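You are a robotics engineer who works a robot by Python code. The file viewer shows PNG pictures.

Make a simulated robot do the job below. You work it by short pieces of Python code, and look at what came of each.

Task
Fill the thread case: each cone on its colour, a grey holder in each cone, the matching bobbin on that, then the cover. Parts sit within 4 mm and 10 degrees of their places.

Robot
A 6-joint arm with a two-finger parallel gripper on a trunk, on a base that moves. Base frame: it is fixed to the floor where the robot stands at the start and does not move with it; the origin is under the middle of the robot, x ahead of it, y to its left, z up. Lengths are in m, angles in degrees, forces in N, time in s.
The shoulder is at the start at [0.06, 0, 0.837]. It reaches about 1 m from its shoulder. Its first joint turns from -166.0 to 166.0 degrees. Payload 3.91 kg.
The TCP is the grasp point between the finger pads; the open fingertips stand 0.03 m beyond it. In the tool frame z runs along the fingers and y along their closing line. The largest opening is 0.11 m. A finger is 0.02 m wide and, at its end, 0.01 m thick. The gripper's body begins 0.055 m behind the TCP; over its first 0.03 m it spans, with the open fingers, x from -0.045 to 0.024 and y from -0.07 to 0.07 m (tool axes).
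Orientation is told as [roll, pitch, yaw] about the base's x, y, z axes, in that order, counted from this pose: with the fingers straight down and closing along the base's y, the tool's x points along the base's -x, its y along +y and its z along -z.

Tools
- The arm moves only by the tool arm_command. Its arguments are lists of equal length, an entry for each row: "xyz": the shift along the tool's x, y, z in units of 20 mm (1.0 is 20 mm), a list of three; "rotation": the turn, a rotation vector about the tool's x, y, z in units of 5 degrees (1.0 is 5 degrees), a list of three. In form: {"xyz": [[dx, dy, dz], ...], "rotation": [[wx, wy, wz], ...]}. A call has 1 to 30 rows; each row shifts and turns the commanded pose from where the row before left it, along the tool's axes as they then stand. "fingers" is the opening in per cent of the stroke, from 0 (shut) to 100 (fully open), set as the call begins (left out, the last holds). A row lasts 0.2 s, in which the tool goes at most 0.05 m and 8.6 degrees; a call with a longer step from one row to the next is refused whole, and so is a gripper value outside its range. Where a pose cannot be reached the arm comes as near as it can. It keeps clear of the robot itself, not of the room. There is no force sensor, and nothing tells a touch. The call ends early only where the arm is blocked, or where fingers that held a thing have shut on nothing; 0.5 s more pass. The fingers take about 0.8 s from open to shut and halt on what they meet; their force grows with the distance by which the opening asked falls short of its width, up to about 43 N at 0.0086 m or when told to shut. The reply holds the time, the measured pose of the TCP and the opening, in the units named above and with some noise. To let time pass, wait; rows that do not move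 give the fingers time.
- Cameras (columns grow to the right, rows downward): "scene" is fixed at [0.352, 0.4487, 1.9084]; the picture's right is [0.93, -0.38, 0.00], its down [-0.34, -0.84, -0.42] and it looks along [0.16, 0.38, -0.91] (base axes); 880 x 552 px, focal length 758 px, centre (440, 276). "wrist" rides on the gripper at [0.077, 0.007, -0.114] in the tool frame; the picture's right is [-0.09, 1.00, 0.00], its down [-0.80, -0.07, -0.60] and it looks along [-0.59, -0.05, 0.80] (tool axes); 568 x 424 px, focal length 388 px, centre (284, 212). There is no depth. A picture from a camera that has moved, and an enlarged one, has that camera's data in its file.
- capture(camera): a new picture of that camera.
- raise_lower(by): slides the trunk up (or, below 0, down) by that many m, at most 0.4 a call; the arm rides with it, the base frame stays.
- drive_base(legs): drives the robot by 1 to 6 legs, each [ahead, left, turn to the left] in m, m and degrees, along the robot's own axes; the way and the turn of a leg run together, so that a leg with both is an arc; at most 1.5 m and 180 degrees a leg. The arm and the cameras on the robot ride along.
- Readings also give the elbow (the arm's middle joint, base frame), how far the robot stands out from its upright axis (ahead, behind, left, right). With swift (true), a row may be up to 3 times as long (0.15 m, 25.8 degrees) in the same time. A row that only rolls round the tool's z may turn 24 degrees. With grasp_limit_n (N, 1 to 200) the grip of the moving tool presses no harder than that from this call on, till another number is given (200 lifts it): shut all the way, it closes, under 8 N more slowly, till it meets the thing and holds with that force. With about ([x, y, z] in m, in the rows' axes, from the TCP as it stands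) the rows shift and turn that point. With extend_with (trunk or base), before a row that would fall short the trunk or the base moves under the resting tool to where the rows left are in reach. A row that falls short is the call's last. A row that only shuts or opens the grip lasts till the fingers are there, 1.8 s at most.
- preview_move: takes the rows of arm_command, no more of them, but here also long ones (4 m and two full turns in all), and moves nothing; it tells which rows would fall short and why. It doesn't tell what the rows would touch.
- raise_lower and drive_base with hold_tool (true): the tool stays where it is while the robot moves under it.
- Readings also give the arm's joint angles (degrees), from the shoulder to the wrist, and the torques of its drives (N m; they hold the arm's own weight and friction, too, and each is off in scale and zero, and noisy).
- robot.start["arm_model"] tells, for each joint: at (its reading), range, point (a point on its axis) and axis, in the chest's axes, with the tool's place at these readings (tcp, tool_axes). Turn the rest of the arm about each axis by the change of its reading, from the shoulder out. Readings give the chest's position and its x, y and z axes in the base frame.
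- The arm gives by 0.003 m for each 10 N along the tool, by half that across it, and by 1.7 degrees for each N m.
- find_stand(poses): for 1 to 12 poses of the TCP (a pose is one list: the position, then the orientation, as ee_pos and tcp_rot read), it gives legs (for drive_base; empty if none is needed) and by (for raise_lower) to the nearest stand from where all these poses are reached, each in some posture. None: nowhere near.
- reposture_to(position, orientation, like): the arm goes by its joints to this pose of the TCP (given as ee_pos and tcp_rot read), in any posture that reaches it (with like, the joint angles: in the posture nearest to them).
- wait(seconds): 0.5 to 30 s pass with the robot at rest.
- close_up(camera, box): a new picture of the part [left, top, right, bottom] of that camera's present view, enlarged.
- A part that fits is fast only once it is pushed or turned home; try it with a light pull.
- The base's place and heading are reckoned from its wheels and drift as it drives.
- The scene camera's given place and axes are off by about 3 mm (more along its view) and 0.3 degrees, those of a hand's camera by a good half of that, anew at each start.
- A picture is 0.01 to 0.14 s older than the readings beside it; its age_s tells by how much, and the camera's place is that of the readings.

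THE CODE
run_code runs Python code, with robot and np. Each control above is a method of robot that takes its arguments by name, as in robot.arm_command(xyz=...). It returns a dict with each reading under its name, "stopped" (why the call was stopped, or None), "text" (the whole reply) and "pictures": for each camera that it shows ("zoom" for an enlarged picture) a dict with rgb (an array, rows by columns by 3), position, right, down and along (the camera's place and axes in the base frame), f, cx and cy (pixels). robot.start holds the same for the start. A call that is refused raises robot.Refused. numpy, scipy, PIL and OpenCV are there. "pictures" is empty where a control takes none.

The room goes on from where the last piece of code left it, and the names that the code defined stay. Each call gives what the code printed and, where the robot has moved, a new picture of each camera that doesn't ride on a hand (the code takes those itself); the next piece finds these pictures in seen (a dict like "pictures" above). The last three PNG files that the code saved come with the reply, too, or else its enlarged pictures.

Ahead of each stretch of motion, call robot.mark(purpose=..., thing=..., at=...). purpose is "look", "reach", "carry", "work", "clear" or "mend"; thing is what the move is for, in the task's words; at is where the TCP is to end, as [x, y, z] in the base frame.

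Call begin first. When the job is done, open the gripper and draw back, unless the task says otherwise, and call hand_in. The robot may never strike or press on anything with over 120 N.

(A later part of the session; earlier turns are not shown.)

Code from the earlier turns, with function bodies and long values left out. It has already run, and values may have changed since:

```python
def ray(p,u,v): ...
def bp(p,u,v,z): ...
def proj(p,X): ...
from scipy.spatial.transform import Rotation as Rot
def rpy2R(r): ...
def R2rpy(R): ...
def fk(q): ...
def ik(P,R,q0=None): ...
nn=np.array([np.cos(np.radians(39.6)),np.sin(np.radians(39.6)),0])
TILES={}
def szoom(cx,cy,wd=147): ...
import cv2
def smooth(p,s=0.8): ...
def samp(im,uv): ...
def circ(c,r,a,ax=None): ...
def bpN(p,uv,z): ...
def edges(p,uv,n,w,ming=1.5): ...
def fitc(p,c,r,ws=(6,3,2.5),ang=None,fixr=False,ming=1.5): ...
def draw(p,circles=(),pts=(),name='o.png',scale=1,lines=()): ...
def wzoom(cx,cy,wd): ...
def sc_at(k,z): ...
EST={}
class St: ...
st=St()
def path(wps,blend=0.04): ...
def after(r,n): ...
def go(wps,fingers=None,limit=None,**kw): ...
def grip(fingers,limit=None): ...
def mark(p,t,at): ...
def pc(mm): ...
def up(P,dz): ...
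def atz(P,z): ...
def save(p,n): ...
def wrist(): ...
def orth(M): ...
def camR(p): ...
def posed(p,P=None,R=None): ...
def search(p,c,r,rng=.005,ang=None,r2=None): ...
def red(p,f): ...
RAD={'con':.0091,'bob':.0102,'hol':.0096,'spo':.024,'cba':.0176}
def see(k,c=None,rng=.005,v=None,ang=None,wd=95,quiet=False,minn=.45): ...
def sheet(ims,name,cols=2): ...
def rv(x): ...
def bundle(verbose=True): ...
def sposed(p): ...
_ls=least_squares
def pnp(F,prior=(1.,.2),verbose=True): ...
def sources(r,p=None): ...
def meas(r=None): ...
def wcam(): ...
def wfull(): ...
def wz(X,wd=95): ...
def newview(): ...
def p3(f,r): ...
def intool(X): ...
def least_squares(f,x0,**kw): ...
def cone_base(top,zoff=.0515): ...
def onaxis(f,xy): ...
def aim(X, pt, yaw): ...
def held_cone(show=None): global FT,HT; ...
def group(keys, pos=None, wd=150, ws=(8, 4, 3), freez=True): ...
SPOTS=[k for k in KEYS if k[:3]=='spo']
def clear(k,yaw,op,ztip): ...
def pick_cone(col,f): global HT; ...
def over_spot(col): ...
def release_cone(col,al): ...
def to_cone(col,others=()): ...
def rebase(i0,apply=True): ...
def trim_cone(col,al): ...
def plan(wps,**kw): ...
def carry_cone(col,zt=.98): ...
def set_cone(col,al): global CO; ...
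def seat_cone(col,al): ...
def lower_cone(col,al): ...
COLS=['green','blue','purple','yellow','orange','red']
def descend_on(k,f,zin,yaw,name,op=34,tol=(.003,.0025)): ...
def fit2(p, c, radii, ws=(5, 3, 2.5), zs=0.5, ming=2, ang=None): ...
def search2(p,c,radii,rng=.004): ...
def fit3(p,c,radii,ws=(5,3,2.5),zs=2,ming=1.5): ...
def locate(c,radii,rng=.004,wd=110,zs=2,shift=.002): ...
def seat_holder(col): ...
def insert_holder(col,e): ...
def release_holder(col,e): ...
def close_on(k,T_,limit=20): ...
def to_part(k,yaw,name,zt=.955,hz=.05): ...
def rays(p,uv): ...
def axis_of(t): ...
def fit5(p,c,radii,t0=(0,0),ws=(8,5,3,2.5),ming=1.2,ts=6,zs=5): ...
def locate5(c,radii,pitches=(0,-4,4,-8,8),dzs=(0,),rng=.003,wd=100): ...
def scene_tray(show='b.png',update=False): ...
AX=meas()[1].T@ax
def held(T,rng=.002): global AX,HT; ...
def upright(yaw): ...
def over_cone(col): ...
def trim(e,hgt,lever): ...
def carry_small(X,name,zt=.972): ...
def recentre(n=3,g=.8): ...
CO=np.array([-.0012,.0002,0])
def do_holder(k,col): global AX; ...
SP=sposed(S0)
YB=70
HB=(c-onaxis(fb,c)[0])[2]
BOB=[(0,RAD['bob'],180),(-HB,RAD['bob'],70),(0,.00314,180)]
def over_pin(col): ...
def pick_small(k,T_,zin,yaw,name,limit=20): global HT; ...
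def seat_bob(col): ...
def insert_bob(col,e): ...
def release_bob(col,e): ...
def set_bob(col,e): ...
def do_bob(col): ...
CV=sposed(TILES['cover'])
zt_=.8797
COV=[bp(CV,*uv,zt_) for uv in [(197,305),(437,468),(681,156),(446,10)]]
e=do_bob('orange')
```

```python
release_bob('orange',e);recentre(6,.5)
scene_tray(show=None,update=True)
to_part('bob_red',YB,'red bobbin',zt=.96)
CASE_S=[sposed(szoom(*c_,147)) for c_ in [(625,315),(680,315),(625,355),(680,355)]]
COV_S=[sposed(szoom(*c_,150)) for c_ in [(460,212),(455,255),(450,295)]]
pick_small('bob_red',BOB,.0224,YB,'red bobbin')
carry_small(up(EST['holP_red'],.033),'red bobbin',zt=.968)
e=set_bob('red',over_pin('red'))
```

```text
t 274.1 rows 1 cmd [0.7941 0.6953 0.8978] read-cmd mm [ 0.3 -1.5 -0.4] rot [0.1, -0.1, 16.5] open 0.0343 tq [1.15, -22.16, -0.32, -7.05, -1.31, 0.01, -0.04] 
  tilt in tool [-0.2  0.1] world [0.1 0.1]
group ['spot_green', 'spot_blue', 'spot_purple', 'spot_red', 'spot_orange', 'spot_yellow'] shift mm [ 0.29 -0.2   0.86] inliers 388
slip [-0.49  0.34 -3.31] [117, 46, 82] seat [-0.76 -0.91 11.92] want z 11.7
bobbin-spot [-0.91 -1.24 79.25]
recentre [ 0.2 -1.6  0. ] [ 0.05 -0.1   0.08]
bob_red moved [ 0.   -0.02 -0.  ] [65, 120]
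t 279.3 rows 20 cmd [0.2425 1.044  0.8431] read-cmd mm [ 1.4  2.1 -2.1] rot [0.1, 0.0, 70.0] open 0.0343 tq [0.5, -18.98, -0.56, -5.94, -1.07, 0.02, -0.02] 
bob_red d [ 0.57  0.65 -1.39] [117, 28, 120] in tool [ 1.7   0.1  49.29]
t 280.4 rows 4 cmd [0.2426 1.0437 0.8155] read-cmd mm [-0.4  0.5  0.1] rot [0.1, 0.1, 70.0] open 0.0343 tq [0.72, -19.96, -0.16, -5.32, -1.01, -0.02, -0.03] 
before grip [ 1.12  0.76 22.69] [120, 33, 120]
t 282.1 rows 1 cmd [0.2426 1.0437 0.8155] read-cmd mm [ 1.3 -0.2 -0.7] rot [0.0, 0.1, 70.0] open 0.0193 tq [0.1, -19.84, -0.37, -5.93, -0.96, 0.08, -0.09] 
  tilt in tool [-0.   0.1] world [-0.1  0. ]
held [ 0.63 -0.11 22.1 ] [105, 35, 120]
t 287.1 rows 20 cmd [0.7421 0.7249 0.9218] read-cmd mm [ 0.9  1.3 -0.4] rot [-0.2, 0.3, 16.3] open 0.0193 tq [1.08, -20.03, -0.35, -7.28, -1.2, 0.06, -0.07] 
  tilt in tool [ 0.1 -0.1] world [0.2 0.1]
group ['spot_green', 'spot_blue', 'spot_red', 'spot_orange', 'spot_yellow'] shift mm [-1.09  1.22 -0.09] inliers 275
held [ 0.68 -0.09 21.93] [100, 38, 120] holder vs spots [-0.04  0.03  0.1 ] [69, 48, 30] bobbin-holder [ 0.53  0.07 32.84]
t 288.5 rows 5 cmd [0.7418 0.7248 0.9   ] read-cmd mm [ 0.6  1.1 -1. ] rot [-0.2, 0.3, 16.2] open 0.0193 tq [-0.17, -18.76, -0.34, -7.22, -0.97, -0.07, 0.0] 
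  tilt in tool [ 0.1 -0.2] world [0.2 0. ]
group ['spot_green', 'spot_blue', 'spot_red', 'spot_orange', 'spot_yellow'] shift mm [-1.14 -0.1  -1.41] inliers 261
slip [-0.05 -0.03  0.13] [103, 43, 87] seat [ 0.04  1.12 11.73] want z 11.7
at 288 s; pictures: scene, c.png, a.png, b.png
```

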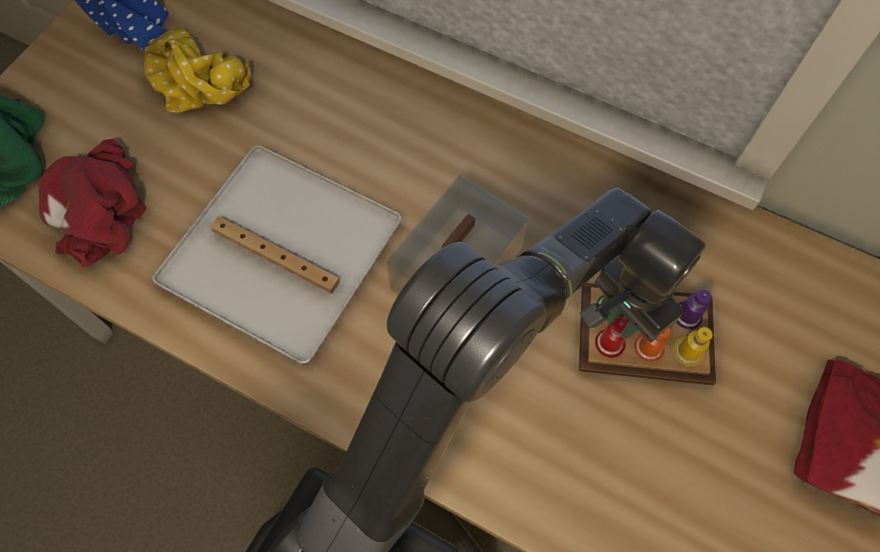

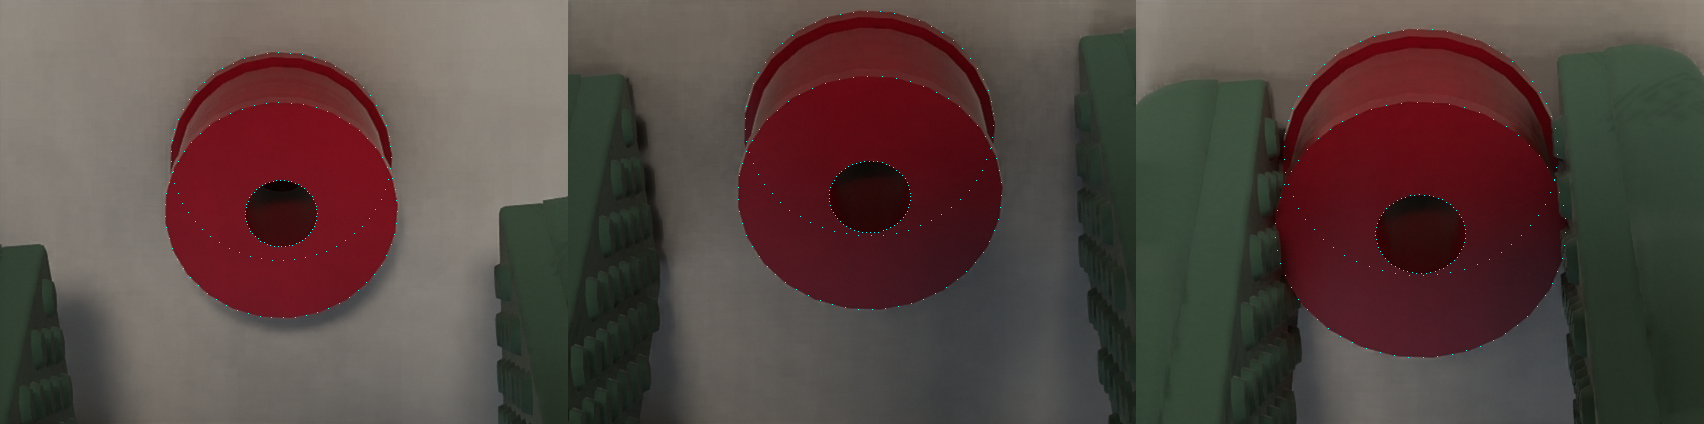

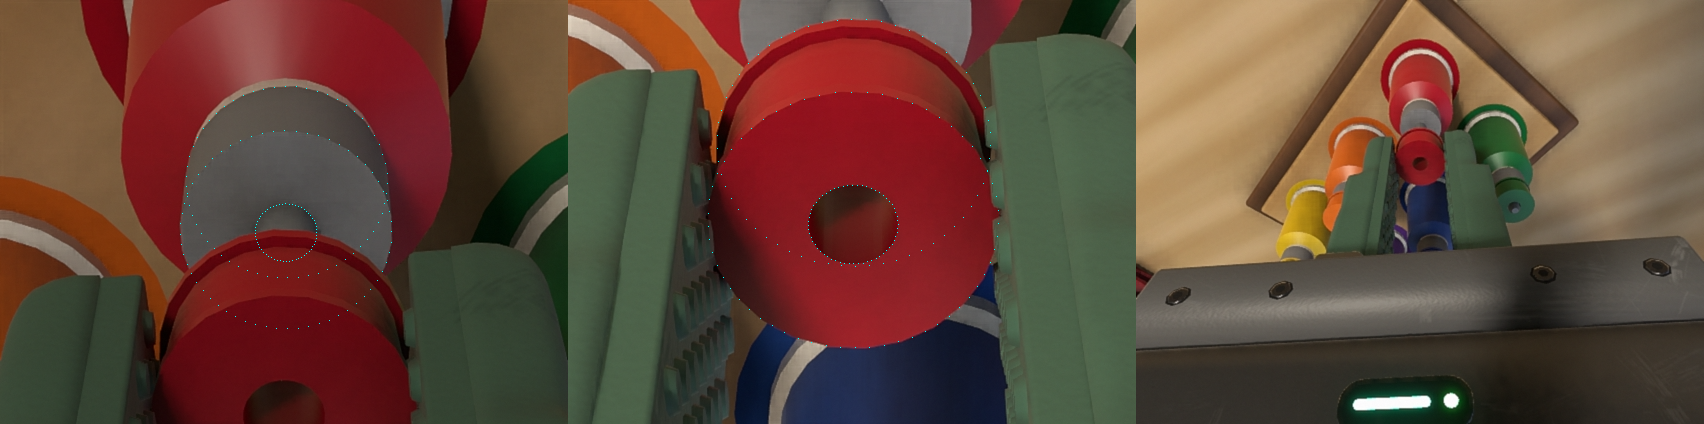

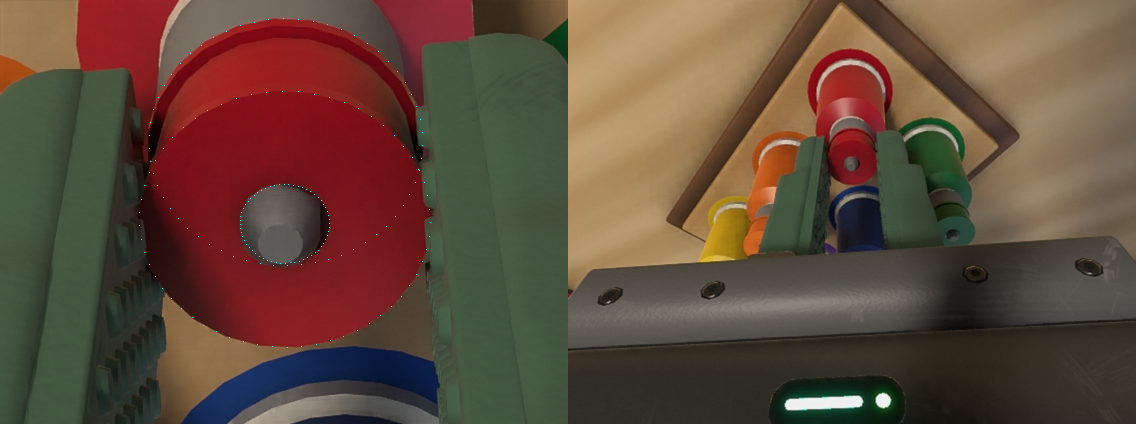

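```python
release_bob('red',e);recentre(6,.5)
CC=np.mean([EST[k] for k in SPOTS],0)
dv=(EST['spot_purple']-EST['spot_green']+EST['spot_yellow']-EST['spot_red']);YCASE=np.degrees(np.arctan2(dv[1],dv[0]));print(CC,YCASE)
Rz=lambda y:rv([0,0,y])
TCs=sposed(TILES['case'])
for nm,z,uvs in [('plat top',CC[2]-.0003,[(147,46),(735,103),(747,477),(134,414)]),('base top',CC[2]-.009,[(106,22),(759,87),(777,528),(87,457)])]:
    print(nm,[((Rz(YCASE).T@(bp(TCs,*uv,z)-CC))[:2]*1000).round(1) for uv in uvs])
def vheight(p,top,bot,ztop):
    X=bp(p,*top,ztop);o,d=ray(p,*bot);t=((X-o)[:2]@d[:2])/(d[:2]@d[:2]);return (X-(o+t*d))*1000
print('plat h',vheight(TCs,(747,477),(739,487),CC[2]))
for t,b_ in [((197,305),(209,396)),((437,468),(433,549)),((681,156),(659,255))]: print('cover h',vheight(CV,t,b_,.8797))
save(COV_S[0],'a.png');save(COV_S[2],'b.png')
im=TILES['case']['rgb'];crop=lambda x,y:cv2.resize(im[y:y+110,x:x+140],None,fx=4,fy=4,interpolation=cv2.INTER_CUBIC)
sheet([crop(80,0),crop(660,60),crop(70,380),crop(660,440)],'c.png')
```

```text
t 289.0 rows 1 cmd [0.7418 0.7248 0.9   ] read-cmd mm [ 1.9  3.1 -0.9] rot [0.1, 0.1, 16.4] open 0.0345 tq [1.08, -19.96, -0.38, -6.86, -1.11, -0.03, -0.09] 
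  tilt in tool [0.1 0.1] world [ 0.1 -0.1]
group ['spot_green', 'spot_blue', 'spot_red', 'spot_orange', 'spot_yellow'] shift mm [ 0.06  1.28 -0.4 ] inliers 361
slip [ 0.84 -1.27 -0.94] [119, 44, 74] seat [-0.27  0.42 11.75] want z 11.7
bobbin-spot [ 0.16  1.06 79.12]
recentre [0.9 1.3 0. ] [-0.04  0.11 -0.01]
[0.8096 0.7223 0.7993] -27.870607397074583
plat top [array([-92.9,  61.3]), array([92.3, 62.2]), array([ 91.6, -61.3]), array([-93.3, -61.8])]
base top [array([-104.8,   72.2]), array([103. ,  72.6]), array([103. , -73.5]), array([-105.7,  -74.2])]
plat h [-0.1791  0.5465  8.8122]
cover h [  0.6393  -0.1389 101.2272]
cover h [ -0.3076   0.1449 101.5494]
cover h [ -0.066    0.0468 100.7517]
at 289 s; pictures: scene, a.png, b.png, c.png
```

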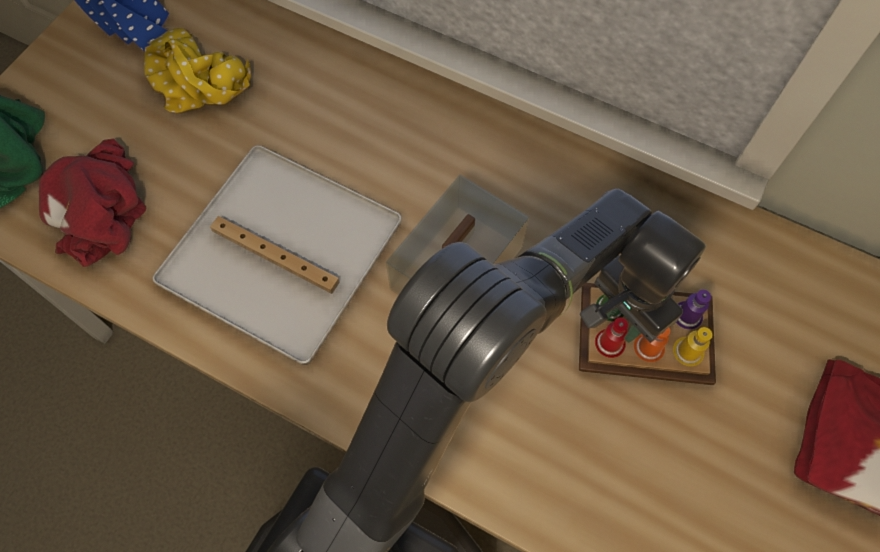

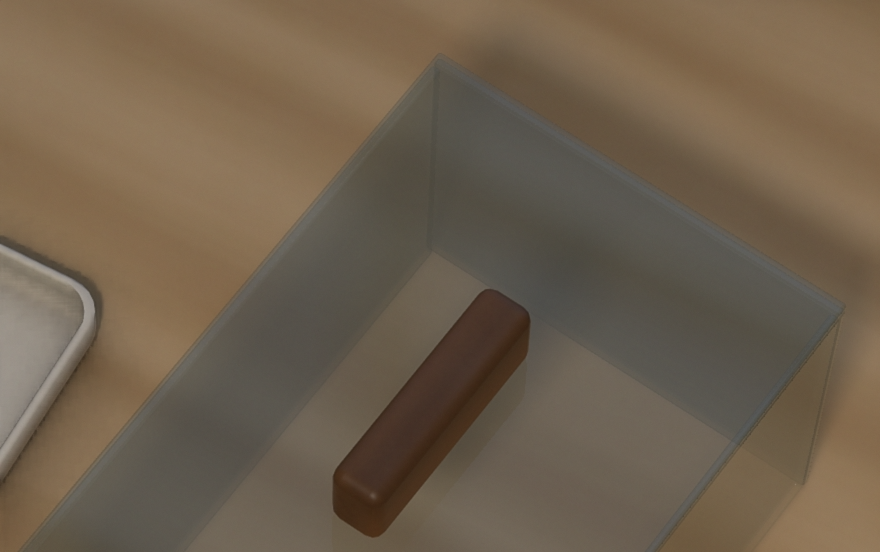

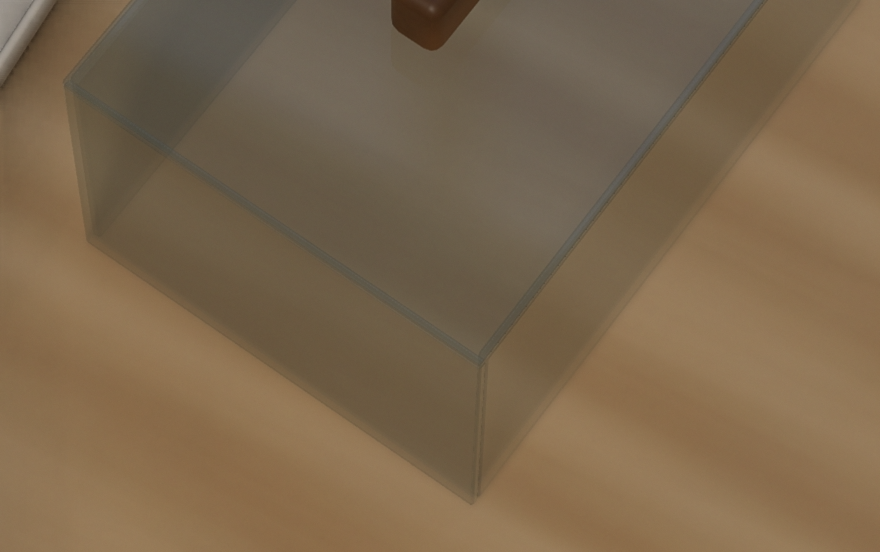

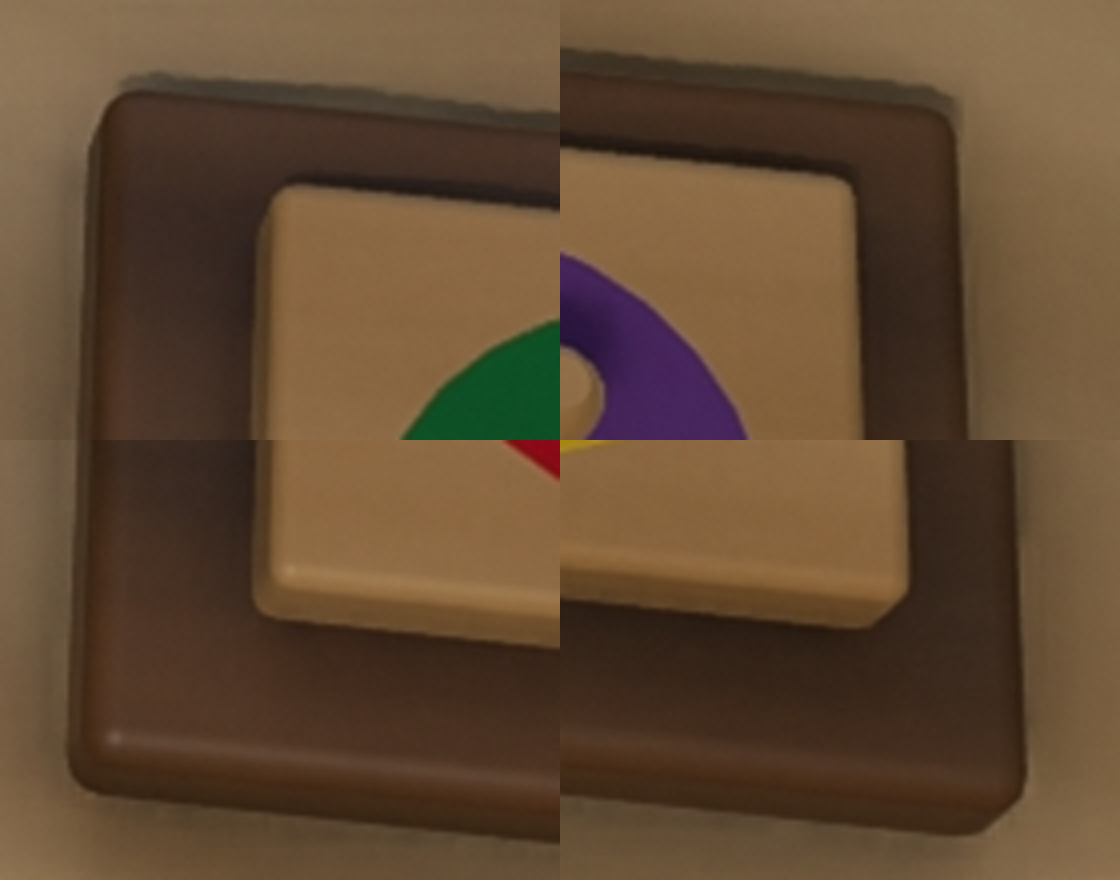

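```python
ZTAB=.7788
obs=[(COV_S[0],(438,53),(1,1,1)),(COV_S[0],(847,307),(1,-1,1)),(COV_S[0],(806,484),(1,-1,0)),(COV_S[2],(64,82),(-1,1,1)),(COV_S[2],(87,240),(-1,1,0)),(COV_S[2],(482,364),(-1,-1,1)),(COV_S[2],(473,505),(-1,-1,0))]
def cres(x): return np.concatenate([proj(p,np.r_[x[:2],ZTAB]+Rz(x[2])@(np.array(s)*x[3:6]))-uv for p,uv,s in obs])
s=_ls(cres,[.575,.94,32,.096,.066,.101],x_scale=[1e-3,1e-3,.5,1e-3,1e-3,1e-3]);CX=s.x;print(CX,s.fun.round(1))
CP=np.r_[CX[:2],ZTAB];CYAW=CX[2];CD=CX[3:6].copy()
def boxlines(P,R,hx,hy,z0,z1):
    c=[np.array([sx*hx,sy*hy,0]) for sx,sy in ((1,1),(1,-1),(-1,-1),(-1,1))];L=[]
    for i in range(4):
        L+=[(up(c[i],z0),up(c[(i+1)%4],z0)),(up(c[i],z1),up(c[(i+1)%4],z1)),(up(c[i],z0),up(c[i],z1))]
    return [(P+R@a,P+R@b) for a,b in L]
def dots(p,lines,name=None,col=(0,255,255),im=None,step=.002):
    im=p['rgb'].copy() if im is None else im
    for a,b in lines:
        X=a+np.linspace(0,1,max(3,int(np.linalg.norm(b-a)/step)))[:,None]*(b-a);X=X[(X-p['position'])@p['along']>.02]
        for q in proj(p,X)-.5:
            x,y=int(round(q[0])),int(round(q[1]))
            if 0<=x<im.shape[1] and 0<=y<im.shape[0]: im[y,x]=col
    if name: save(im,name)
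    return im
HD=np.array([.035,.008,.020])
dots(COV_S[0],boxlines(CP,Rz(CYAW),*CD[:2],0,CD[2])+boxlines(CP,Rz(CYAW),*HD[:2],CD[2],CD[2]+HD[2]),'b.png')
print('sill/wall v',[round(bp(SP,*uv,z)@nn,3) for uv,z in [((820,232),.779),((600,138),.85),((600,138),.95)]],'case v',CC@nn)
G=up(CP,CD[2]+.034);mark('reach','cover',G)
go([up(st.P,.026),atz(st.P,.975),atz(G,.975),atz(G,.952)],yaw=CYAW,blend=[0,(.03,.07),(.08,.018)],turn=(.1,.85),slow1=(.008,.05))
Wf=wfull();L=boxlines(CP,Rz(CYAW),*CD[:2],0,CD[2])+boxlines(CP,Rz(CYAW),*HD[:2],CD[2],CD[2]+HD[2])
p1=wz(up(CP,CD[2]+.015),260)
sheet([dots(Wf,L,step=.004),dots(p1,L)],'a.png')
```

```text
[ 0.5742  0.9386 32.2529  0.0953  0.0659  0.1029] [ 0.4  1.  -0.9  0.4  0.8 -1.2 -0.7 -1.3  0.1  0.8 -0.1 -0.4  0.6  0.9]
sill/wall v [np.float64(1.394), np.float64(1.337), np.float64(1.264)] case v 1.0842739192572624
t 292.3 rows 11 cmd [0.5743 0.9385 0.9521] read-cmd mm [-0.6 -0.2  0.1] rot [-0.1, 0.2, 32.0] open 0.0345 tq [0.99, -18.5, -0.29, -7.54, -1.2, 0.04, -0.11]
at 292 s; pictures: scene, b.png, a.png
```

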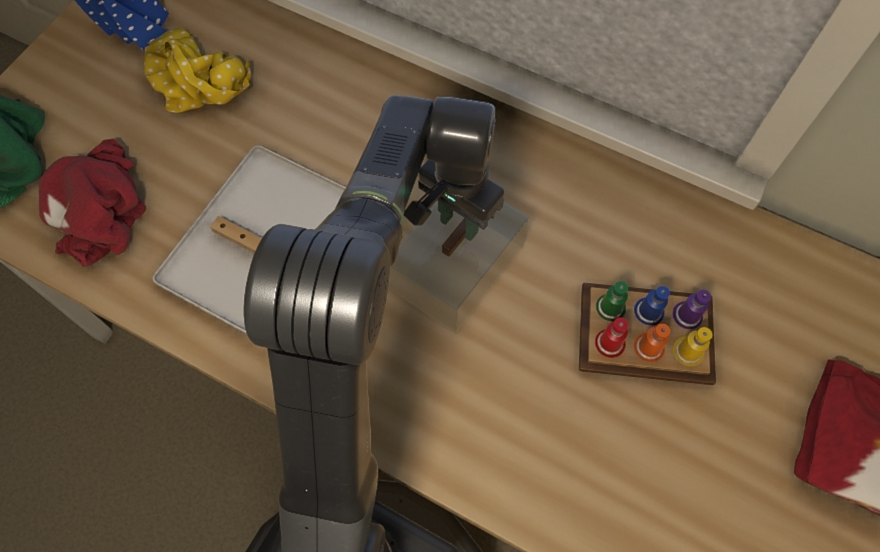

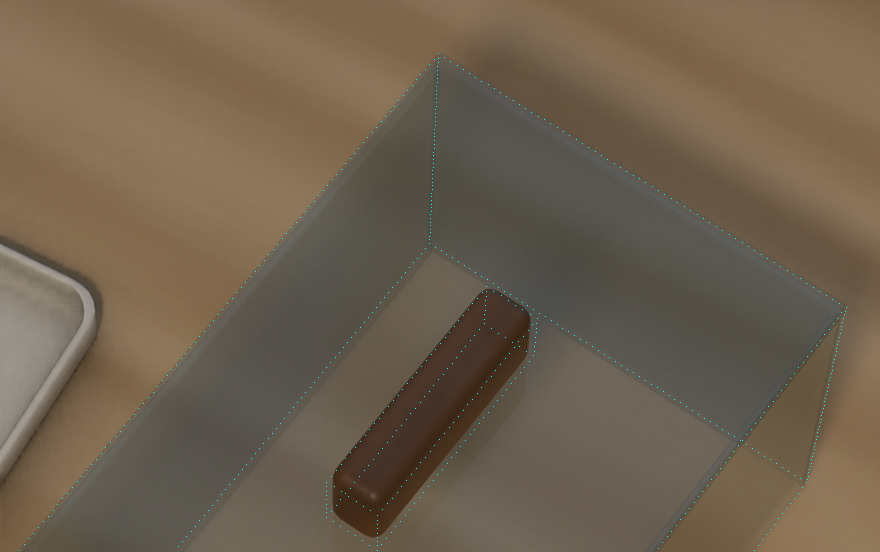

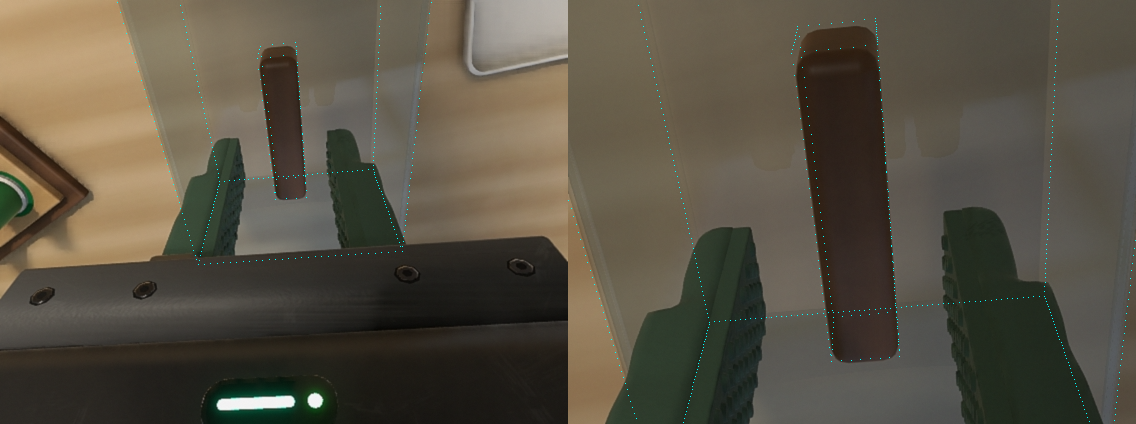

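```python
def check_stacks(name):
    Zc=sposed(szoom(654,322,170));cs=[]
    for col in COLS:
        k='bobP_'+col;c_,n=fit3(Zc,search2(Zc,EST[k],BOB,.002),BOB,ws=(3,2),zs=.01);cs+=[(c_,RAD['bob'])]
        fs=fitc(Zc,EST['spot_'+col],RAD['spo'],ws=(4,2.5,2),fixr=True)
        print(col,'bobbin-spot',((c_-fs['c'])*1000).round(2),n,'spot moved',((fs['c']-EST['spot_'+col])*1000).round(2)[:2])
    draw(Zc,circles=cs,name=name);return Zc
ZC_BEFORE=check_stacks('b.png')
from scipy.spatial import ConvexHull
_sp=np.array([[np.cos(a)*np.cos(b),np.sin(a)*np.cos(b),np.sin(b)] for a in np.linspace(0,np.pi/2,7) for b in np.linspace(0,np.pi/2,7)])
def rbox(h,r):
    return np.concatenate([((np.array(h)-r)+_sp*r)*[sx,sy,sz] for sx in(1,-1) for sy in(1,-1) for sz in(1,-1)])
def hull(p,X):
    uv=proj(p,X);return ConvexHull(uv),uv
def sil_edges(p,X,w,ming=1.5,step=4):
    H,uv=hull(p,X);V=uv[H.vertices];V=np.vstack([V,V[:1]]);s=np.r_[0,np.cumsum(np.linalg.norm(np.diff(V,axis=0),axis=1))]
    si=np.arange(0,s[-1]-1,step);at=lambda t:np.c_[np.interp(t,s,V[:,0]),np.interp(t,s,V[:,1])]
    q=at(si);t=at(si+.5)-q;n=np.c_[t[:,1],-t[:,0]];n/=np.linalg.norm(n,axis=1)[:,None]
    E,ok=edges(p,q,n,w,ming);return E[ok]
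def sil_res(p,X,E):
    H,uv=hull(p,X);return (E@H.equations[:,:2].T+H.equations[:,2]).max(1) if len(E) else np.zeros(0)
def handle_pts(P,R,hd): return P+(rbox([hd[0],hd[1],hd[2]/2],hd[3])+[0,0,CD[2]+hd[4]+hd[2]/2])@R.T
def cover_pts(P,R,cd=None):
    cd=CD if cd is None else cd
    return P+np.array([[sx*cd[0],sy*cd[1],z] for sx in(1,-1) for sy in(1,-1) for z in (0,cd[2])])@R.T
mark('reach','cover',G)
hov=[wz(up(CP,CD[2]+.015),240),wz(CP+Rz(CYAW)@[0,.066,CD[2]],240),wz(CP+Rz(CYAW)@[0,-.066,CD[2]],240)]
go([up(G,.02),G],vmax=.06,yaw=CYAW+.1,slow1=(.004,.025),blend=.005)
low=[wz(up(CP,CD[2]+.015),270),wz(CP+Rz(CYAW)@[0,.066,CD[2]],270),wz(CP+Rz(CYAW)@[0,-.066,CD[2]],270)]
x=np.r_[35,7,22,2.5,0,CD[:2]*1000,np.zeros(11)]
def un(x):
    hd=x[:5]/1000;cd=np.r_[x[5:7]/1000,CD[2]]
    return hd,cd,[(CP+[x[7]/1000,x[8]/1000,0],Rz(CYAW+x[9])),(CP+x[10:13]/1000,Rz(CYAW+x[13])),(CP+x[14:17]/1000,Rz(CYAW+x[17]))]
items=[(0,COV_S[0],'h'),(0,COV_S[1],'h'),(0,COV_S[0],'c'),(0,COV_S[1],'c'),(0,COV_S[2],'c'),(1,hov[0],'h'),(1,hov[1],'c'),(1,hov[2],'c'),(2,low[0],'h'),(2,low[1],'c'),(2,low[2],'c')]
def pts_(x,i,t):
    hd,cd,po=un(x);return handle_pts(*po[i],hd) if t=='h' else cover_pts(*po[i],cd)
for w in (8,5,3,2):
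    Es=[sil_edges(p,pts_(x,i,t),w if (t=='h' or i>0) else min(w,3)) for i,p,t in items]
    s=_ls(lambda x:np.r_[np.concatenate([sil_res(p,pts_(x,i,t),E) for (i,p,t),E in zip(items,Es)]),x[7:]*.3,x[4]],x,loss='cauchy',f_scale=.7);x=s.x
print(x.round(2),np.median(np.abs(s.fun)))
def sil_draw(p,Xs):
    im=p['rgb'].copy()
    for X in Xs:
        H,uv=hull(p,X);V=uv[H.vertices];V=np.vstack([V,V[:1]]);s=np.r_[0,np.cumsum(np.linalg.norm(np.diff(V,axis=0),axis=1))];si=np.arange(0,s[-1],6)
        for a,b in zip(np.interp(si,s,V[:,0]),np.interp(si,s,V[:,1])):
            a,b=int(round(a-.5)),int(round(b-.5))
            if 0<=a<im.shape[1] and 0<=b<im.shape[0]: im[b,a]=(0,255,255)
    return im
sheet([sil_draw(p,[pts_(x,i,'h'),pts_(x,i,'c')]) for i,p,t in items[5:]],'a.png',3)
hd,cd,po=un(x);print('cover foot in tool',intool(po[2][0])*1000)
```

```text
green bobbin-spot [-1.12  0.05 79.13] [102, 0, 5] spot moved [0.03 0.02]
blue bobbin-spot [-0.37 -1.54 79.18] [63, 28, 44] spot moved [0.07 0.07]
purple bobbin-spot [ 0.14 -0.73 79.13] [64, 30, 44] spot moved [0.06 0.03]
yellow bobbin-spot [-0.44 -0.38 79.05] [54, 28, 98] spot moved [0.02 0.01]
orange bobbin-spot [-1.01 -1.26 79.25] [77, 36, 81] spot moved [0.01 0.04]
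red bobbin-spot [ 0.1   1.02 79.12] [43, 4, 67] spot moved [0.04 0.06]
t 293.6 rows 4 cmd [0.5743 0.9385 0.9157] read-cmd mm [-0.   1.7 -1.6] rot [-0.1, 0.2, 32.0] open 0.0345 tq [0.73, -18.62, -0.26, -6.97, -1.25, -0.03, -0.05] 
[35.1   7.96 23.69  4.18  0.8  95.73 66.01 -0.    0.18  0.01  0.25  0.23 -1.2  -0.02  0.31  1.72 -2.82  0.03] 0.13769076388712165
cover foot in tool [ -0.4889   0.2939 138.1212]
at 294 s; pictures: scene, b.png, a.png
```

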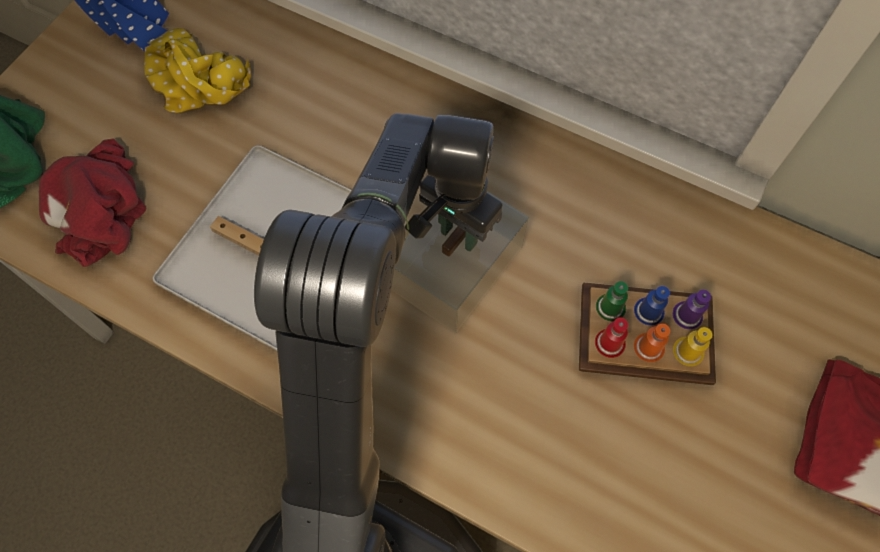

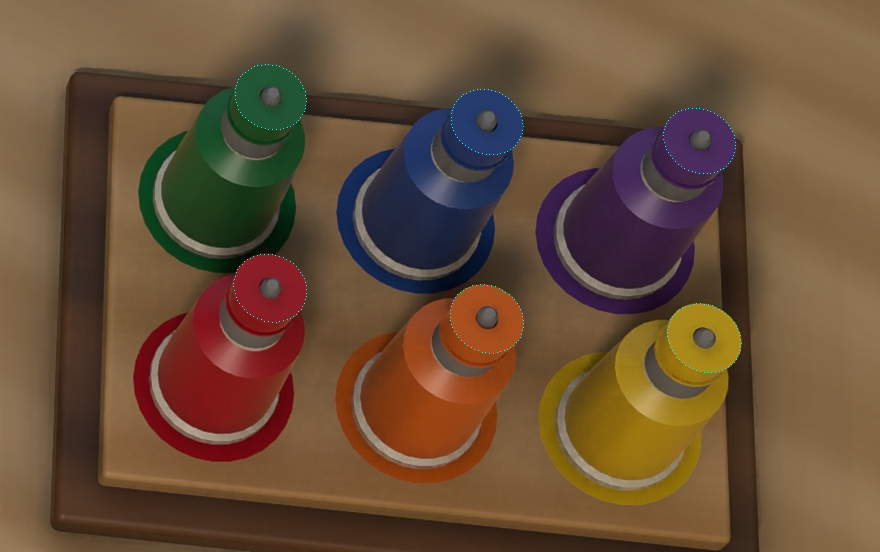

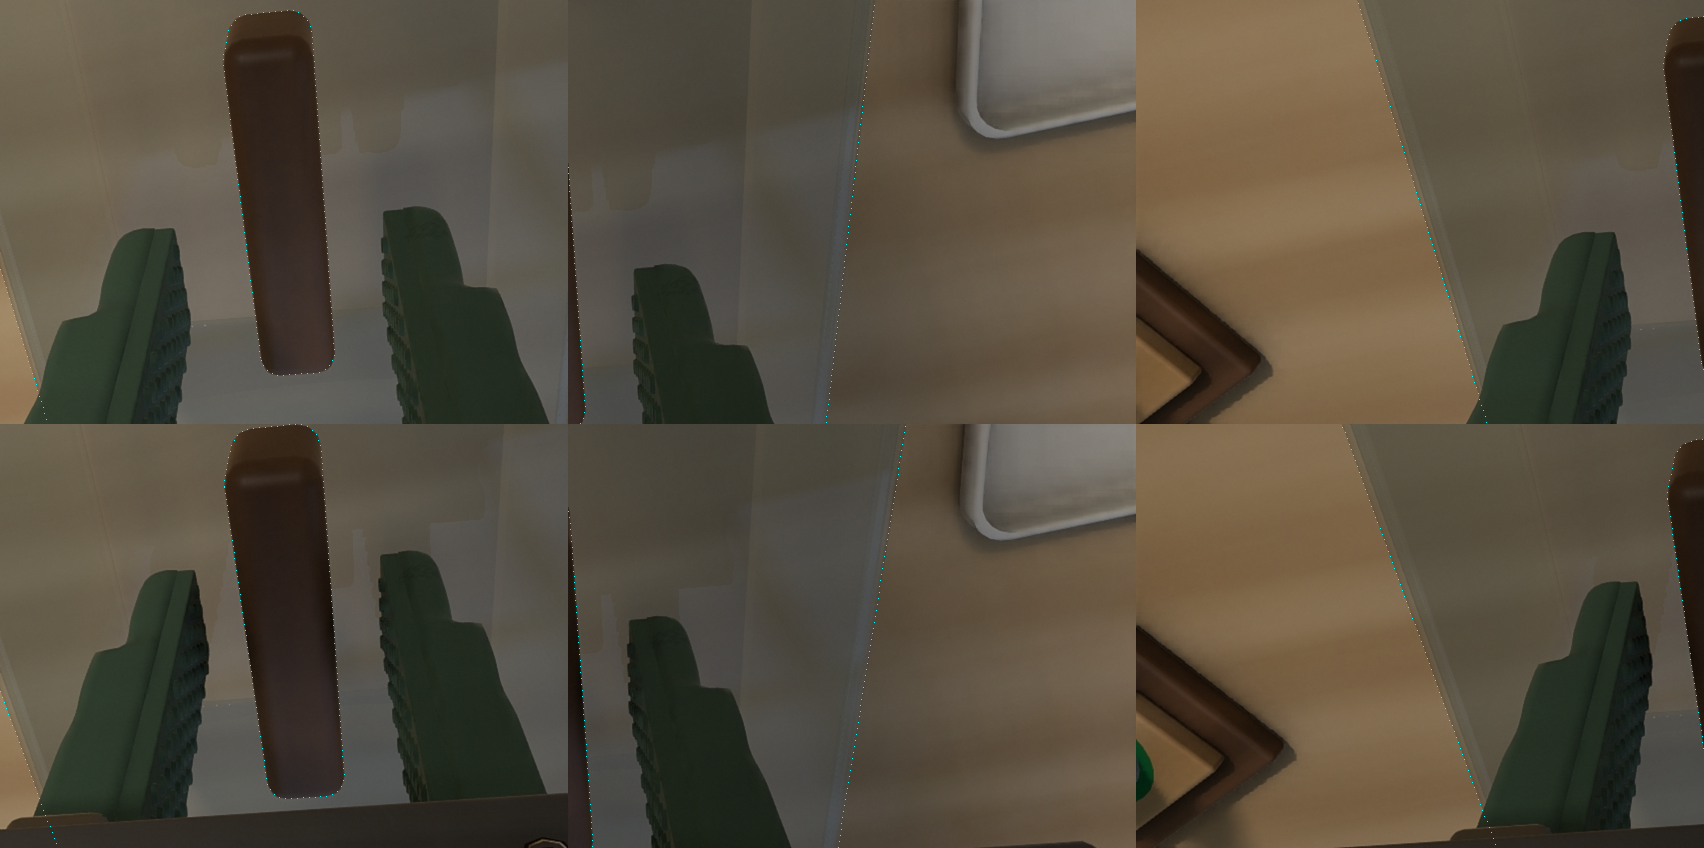

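```python
HDm,CD=hd,cd
CT=intool(po[2][0]);CR=meas()[1].T@po[2][1]
def held_cover(name='a.png'):
    global CT,CR
    P,R=meas();P0=P+R@CT;R0_=R@CR;piv=P0+R0_[:,2]*.115
    ps=[(wz(P0+R0_@[-.004,0,CD[2]+.015],290),'h'),(wz(P0+R0_@[0,.066,CD[2]],280),'c'),(wz(P0+R0_@[0,-.066,CD[2]],280),'c'),(wz(P0+R0_@[-.032,0,CD[2]+.018],100),'h'),(wz(P0+R0_@[.03,0,CD[2]+.024],100),'h')]
    def po_(x):
        E=rv(x[3:]);return piv+x[:3]/1000+E@(P0-piv),E@R0_
    X=lambda x,t:handle_pts(*po_(x),HDm) if t=='h' else cover_pts(*po_(x))
    x=np.zeros(6)
    for w in (12,6,3,2.5):
        Es=[sil_edges(p,X(x,t),w) for p,t in ps]
        s=_ls(lambda x:np.r_[np.concatenate([sil_res(p,X(x,t),E) for (p,t),E in zip(ps,Es)]),x*.5],x,loss='cauchy',f_scale=.7);x=s.x
    P1,R1=po_(x);CT=intool(P1);CR=R.T@R1
    print('cover foot in tool',(CT*1000).round(2),'change',x.round(2),'world rpy',Rot.from_matrix(R1).as_euler('xyz',degrees=True).round(2),'inl %.2f'%np.mean(np.abs(s.fun)<1))
    sheet([sil_draw(p,[X(x,'h'),X(x,'c')]) for p,t in ps]+[dots(wfull(),boxlines(P1,R1,*CD[:2],0,CD[2]),step=.005)],name,3)
    return P1,R1
held_cover();CT0,CR0=CT.copy(),CR.copy()
grip(0,limit=40);assert .011<st.last['opening']<.017
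held_cover()
T=up(CC,.082+.022+.138)+CO;mark('carry','cover',up(CC,.128))
go([up(st.P,.03),atz(st.P,T[2]+.012),up(T,.012),T],yaw=YCASE,blend=[0,(.05,.035),(.05,.012)],vmax=.2,turn=(.22,.92),slow0=(.006,.05),slow1=(.006,.05))
P1,R1=held_cover()
```

```text
cover foot in tool [ -0.13   0.26 137.99] change [-0.06  0.01  0.13 -0.11  0.11 -0.04] world rpy [-0.04  0.15 32.24] inl 0.86
t 294.3 rows 1 cmd [0.5743 0.9385 0.9157] read-cmd mm [ 0.2  1.7 -1.5] rot [-0.2, 0.2, 32.0] open 0.0157 tq [0.86, -19.14, -0.24, -7.06, -1.2, 0.1, -0.04] 
cover foot in tool [  0.06   0.17 137.91] change [-0.12 -0.3   0.09  0.06 -0.   -0.05] world rpy [-0.04  0.12 32.15] inl 0.83
t 298.2 rows 14 cmd [0.8083 0.7225 1.0412] read-cmd mm [-1.9  1.5 -0.9] rot [-0.2, -0.2, -27.8] open 0.0157 tq [0.53, -23.53, -0.45, -9.13, -1.8, 0.09, -0.03] 
cover foot in tool [  0.31   0.25 137.82] change [-0.01  0.04  0.09  0.08  0.08 -0.11] world rpy [  0.06  -0.05 -27.8 ] inl 0.83
at 298 s; pictures: scene, a.png
```

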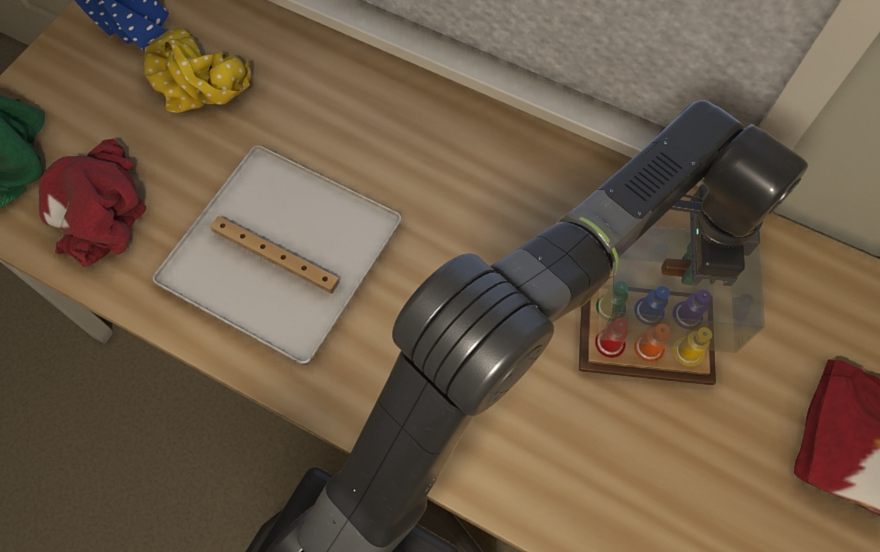

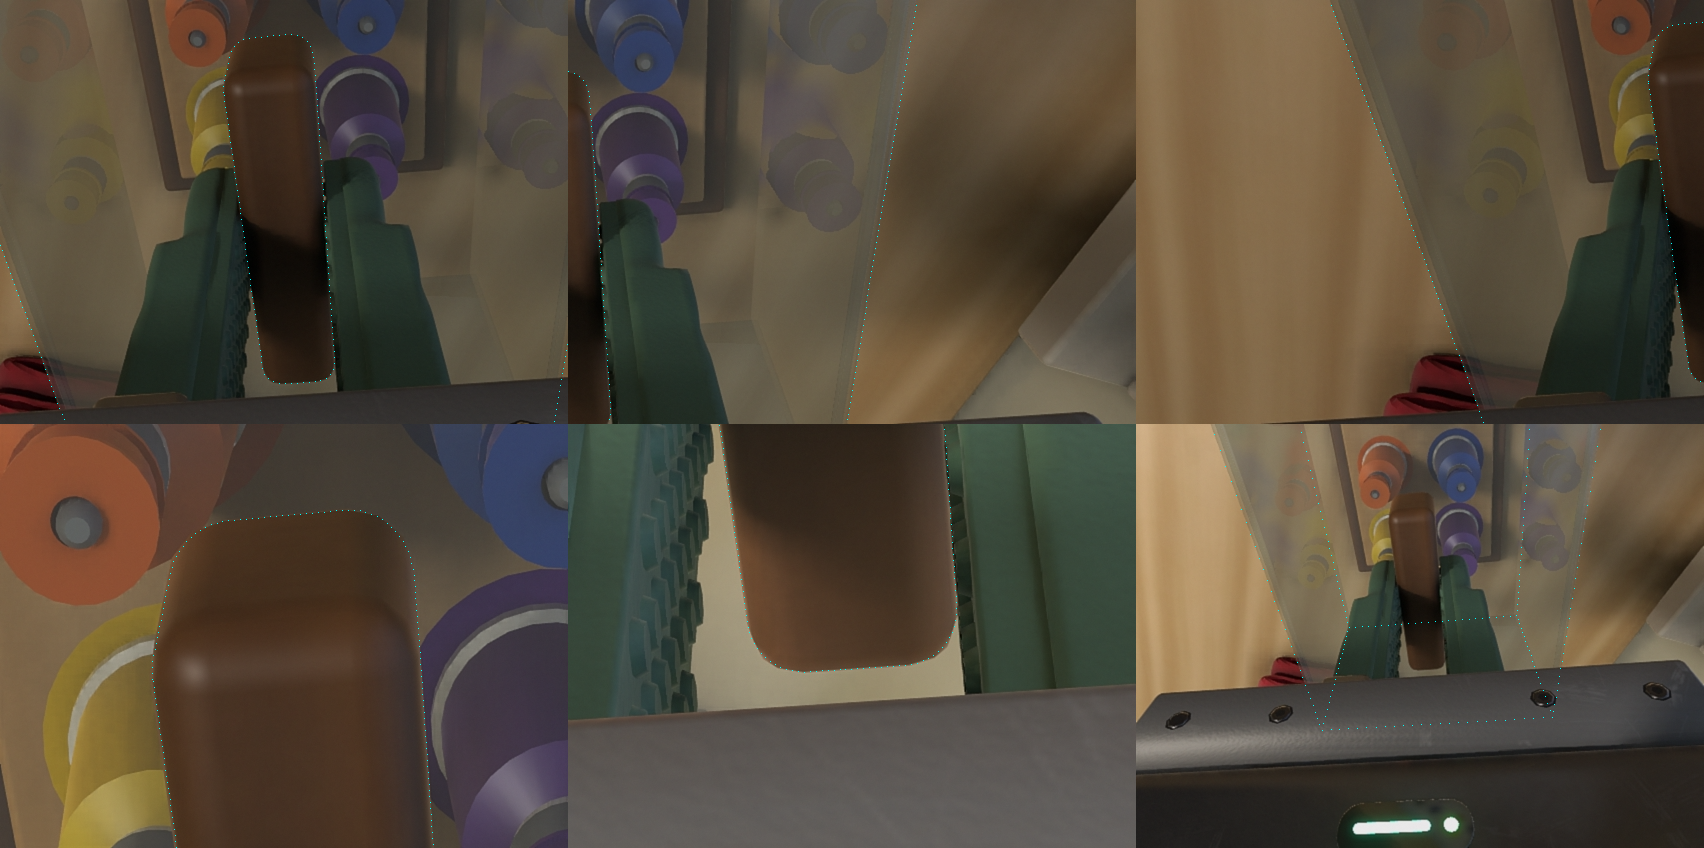

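```python
KS=['spot_blue','spot_orange','spot_purple','spot_yellow','bobP_blue','bobP_orange']
d,ims,n=group(KS,wd=110);e=P1-CC-d;print('cover-case',e*1000)
assert np.hypot(*e[:2])<.005 and n>150
T=st.P-[.6*e[0],.6*e[1],e[2]-.0065];mark('carry','cover',up(T,-.016))
go([atz(T,st.P[2]-.015),T],vmax=.11,blend=.008,slow1=(.01,.03))
def over_case():
    P1,R1=held_cover();d,ims,n=group(KS,wd=130);e=P1-CC-d
    print('cover-case',(e*1000).round(2),'in case axes',(Rz(YCASE).T@e*1000).round(2))
    Ls=boxlines(P1,R1,*CD[:2],0,CD[2]);Lp=boxlines(CC+d,Rz(YCASE),.0925,.0622,-.0003,-.0003)
    ps=[wz(CC+Rz(YCASE)@[.02,.064,0],95),wz(CC+Rz(YCASE)@[.02,-.064,0],95),wz(CC+Rz(YCASE)@[.09,.064,0],95)]
    sheet(ps+[dots(p,Lp,col=(255,0,255),im=dots(p,Ls)) for p in ps],'b.png',3)
    zs=[sposed(szoom(*proj(SP,CC+Rz(YCASE)@[sx*.07,-.05,0]),75)) for sx in(-1,1)]
    Ls=boxlines(P1-d,R1,*CD[:2],0,CD[2])
    sheet(zs+[dots(z,Ls) for z in zs],'c.png')
    return e,R1
e,R1=over_case()
```

```text
group ['spot_blue', 'spot_orange', 'spot_purple', 'spot_yellow', 'bobP_blue', 'bobP_orange'] shift mm [-2.07 -0.23 -0.67] inliers 426
cover-case [ -1.1238   1.8339 103.8717]
t 299.9 rows 7 cmd [0.8089 0.7215 0.9438] read-cmd mm [-0.6  1.1 -0.6] rot [-0.2, -0.1, -27.8] open 0.0157 tq [0.65, -24.5, -0.37, -8.95, -1.62, 0.04, -0.05] 
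cover foot in tool [  0.14   0.23 137.86] change [ 0.01  0.01 -0.04 -0.05 -0.06  0.02] world rpy [  0.04  -0.07 -27.76] inl 0.83
group ['spot_blue', 'spot_orange', 'spot_purple', 'spot_yellow', 'bobP_blue', 'bobP_orange'] shift mm [ 0.06 -0.34 -0.62] inliers 364
cover-case [-1.34  0.51  6.68] in case axes [-1.43 -0.17  6.68]
at 300 s; pictures: scene, a.png, b.png, c.png
```

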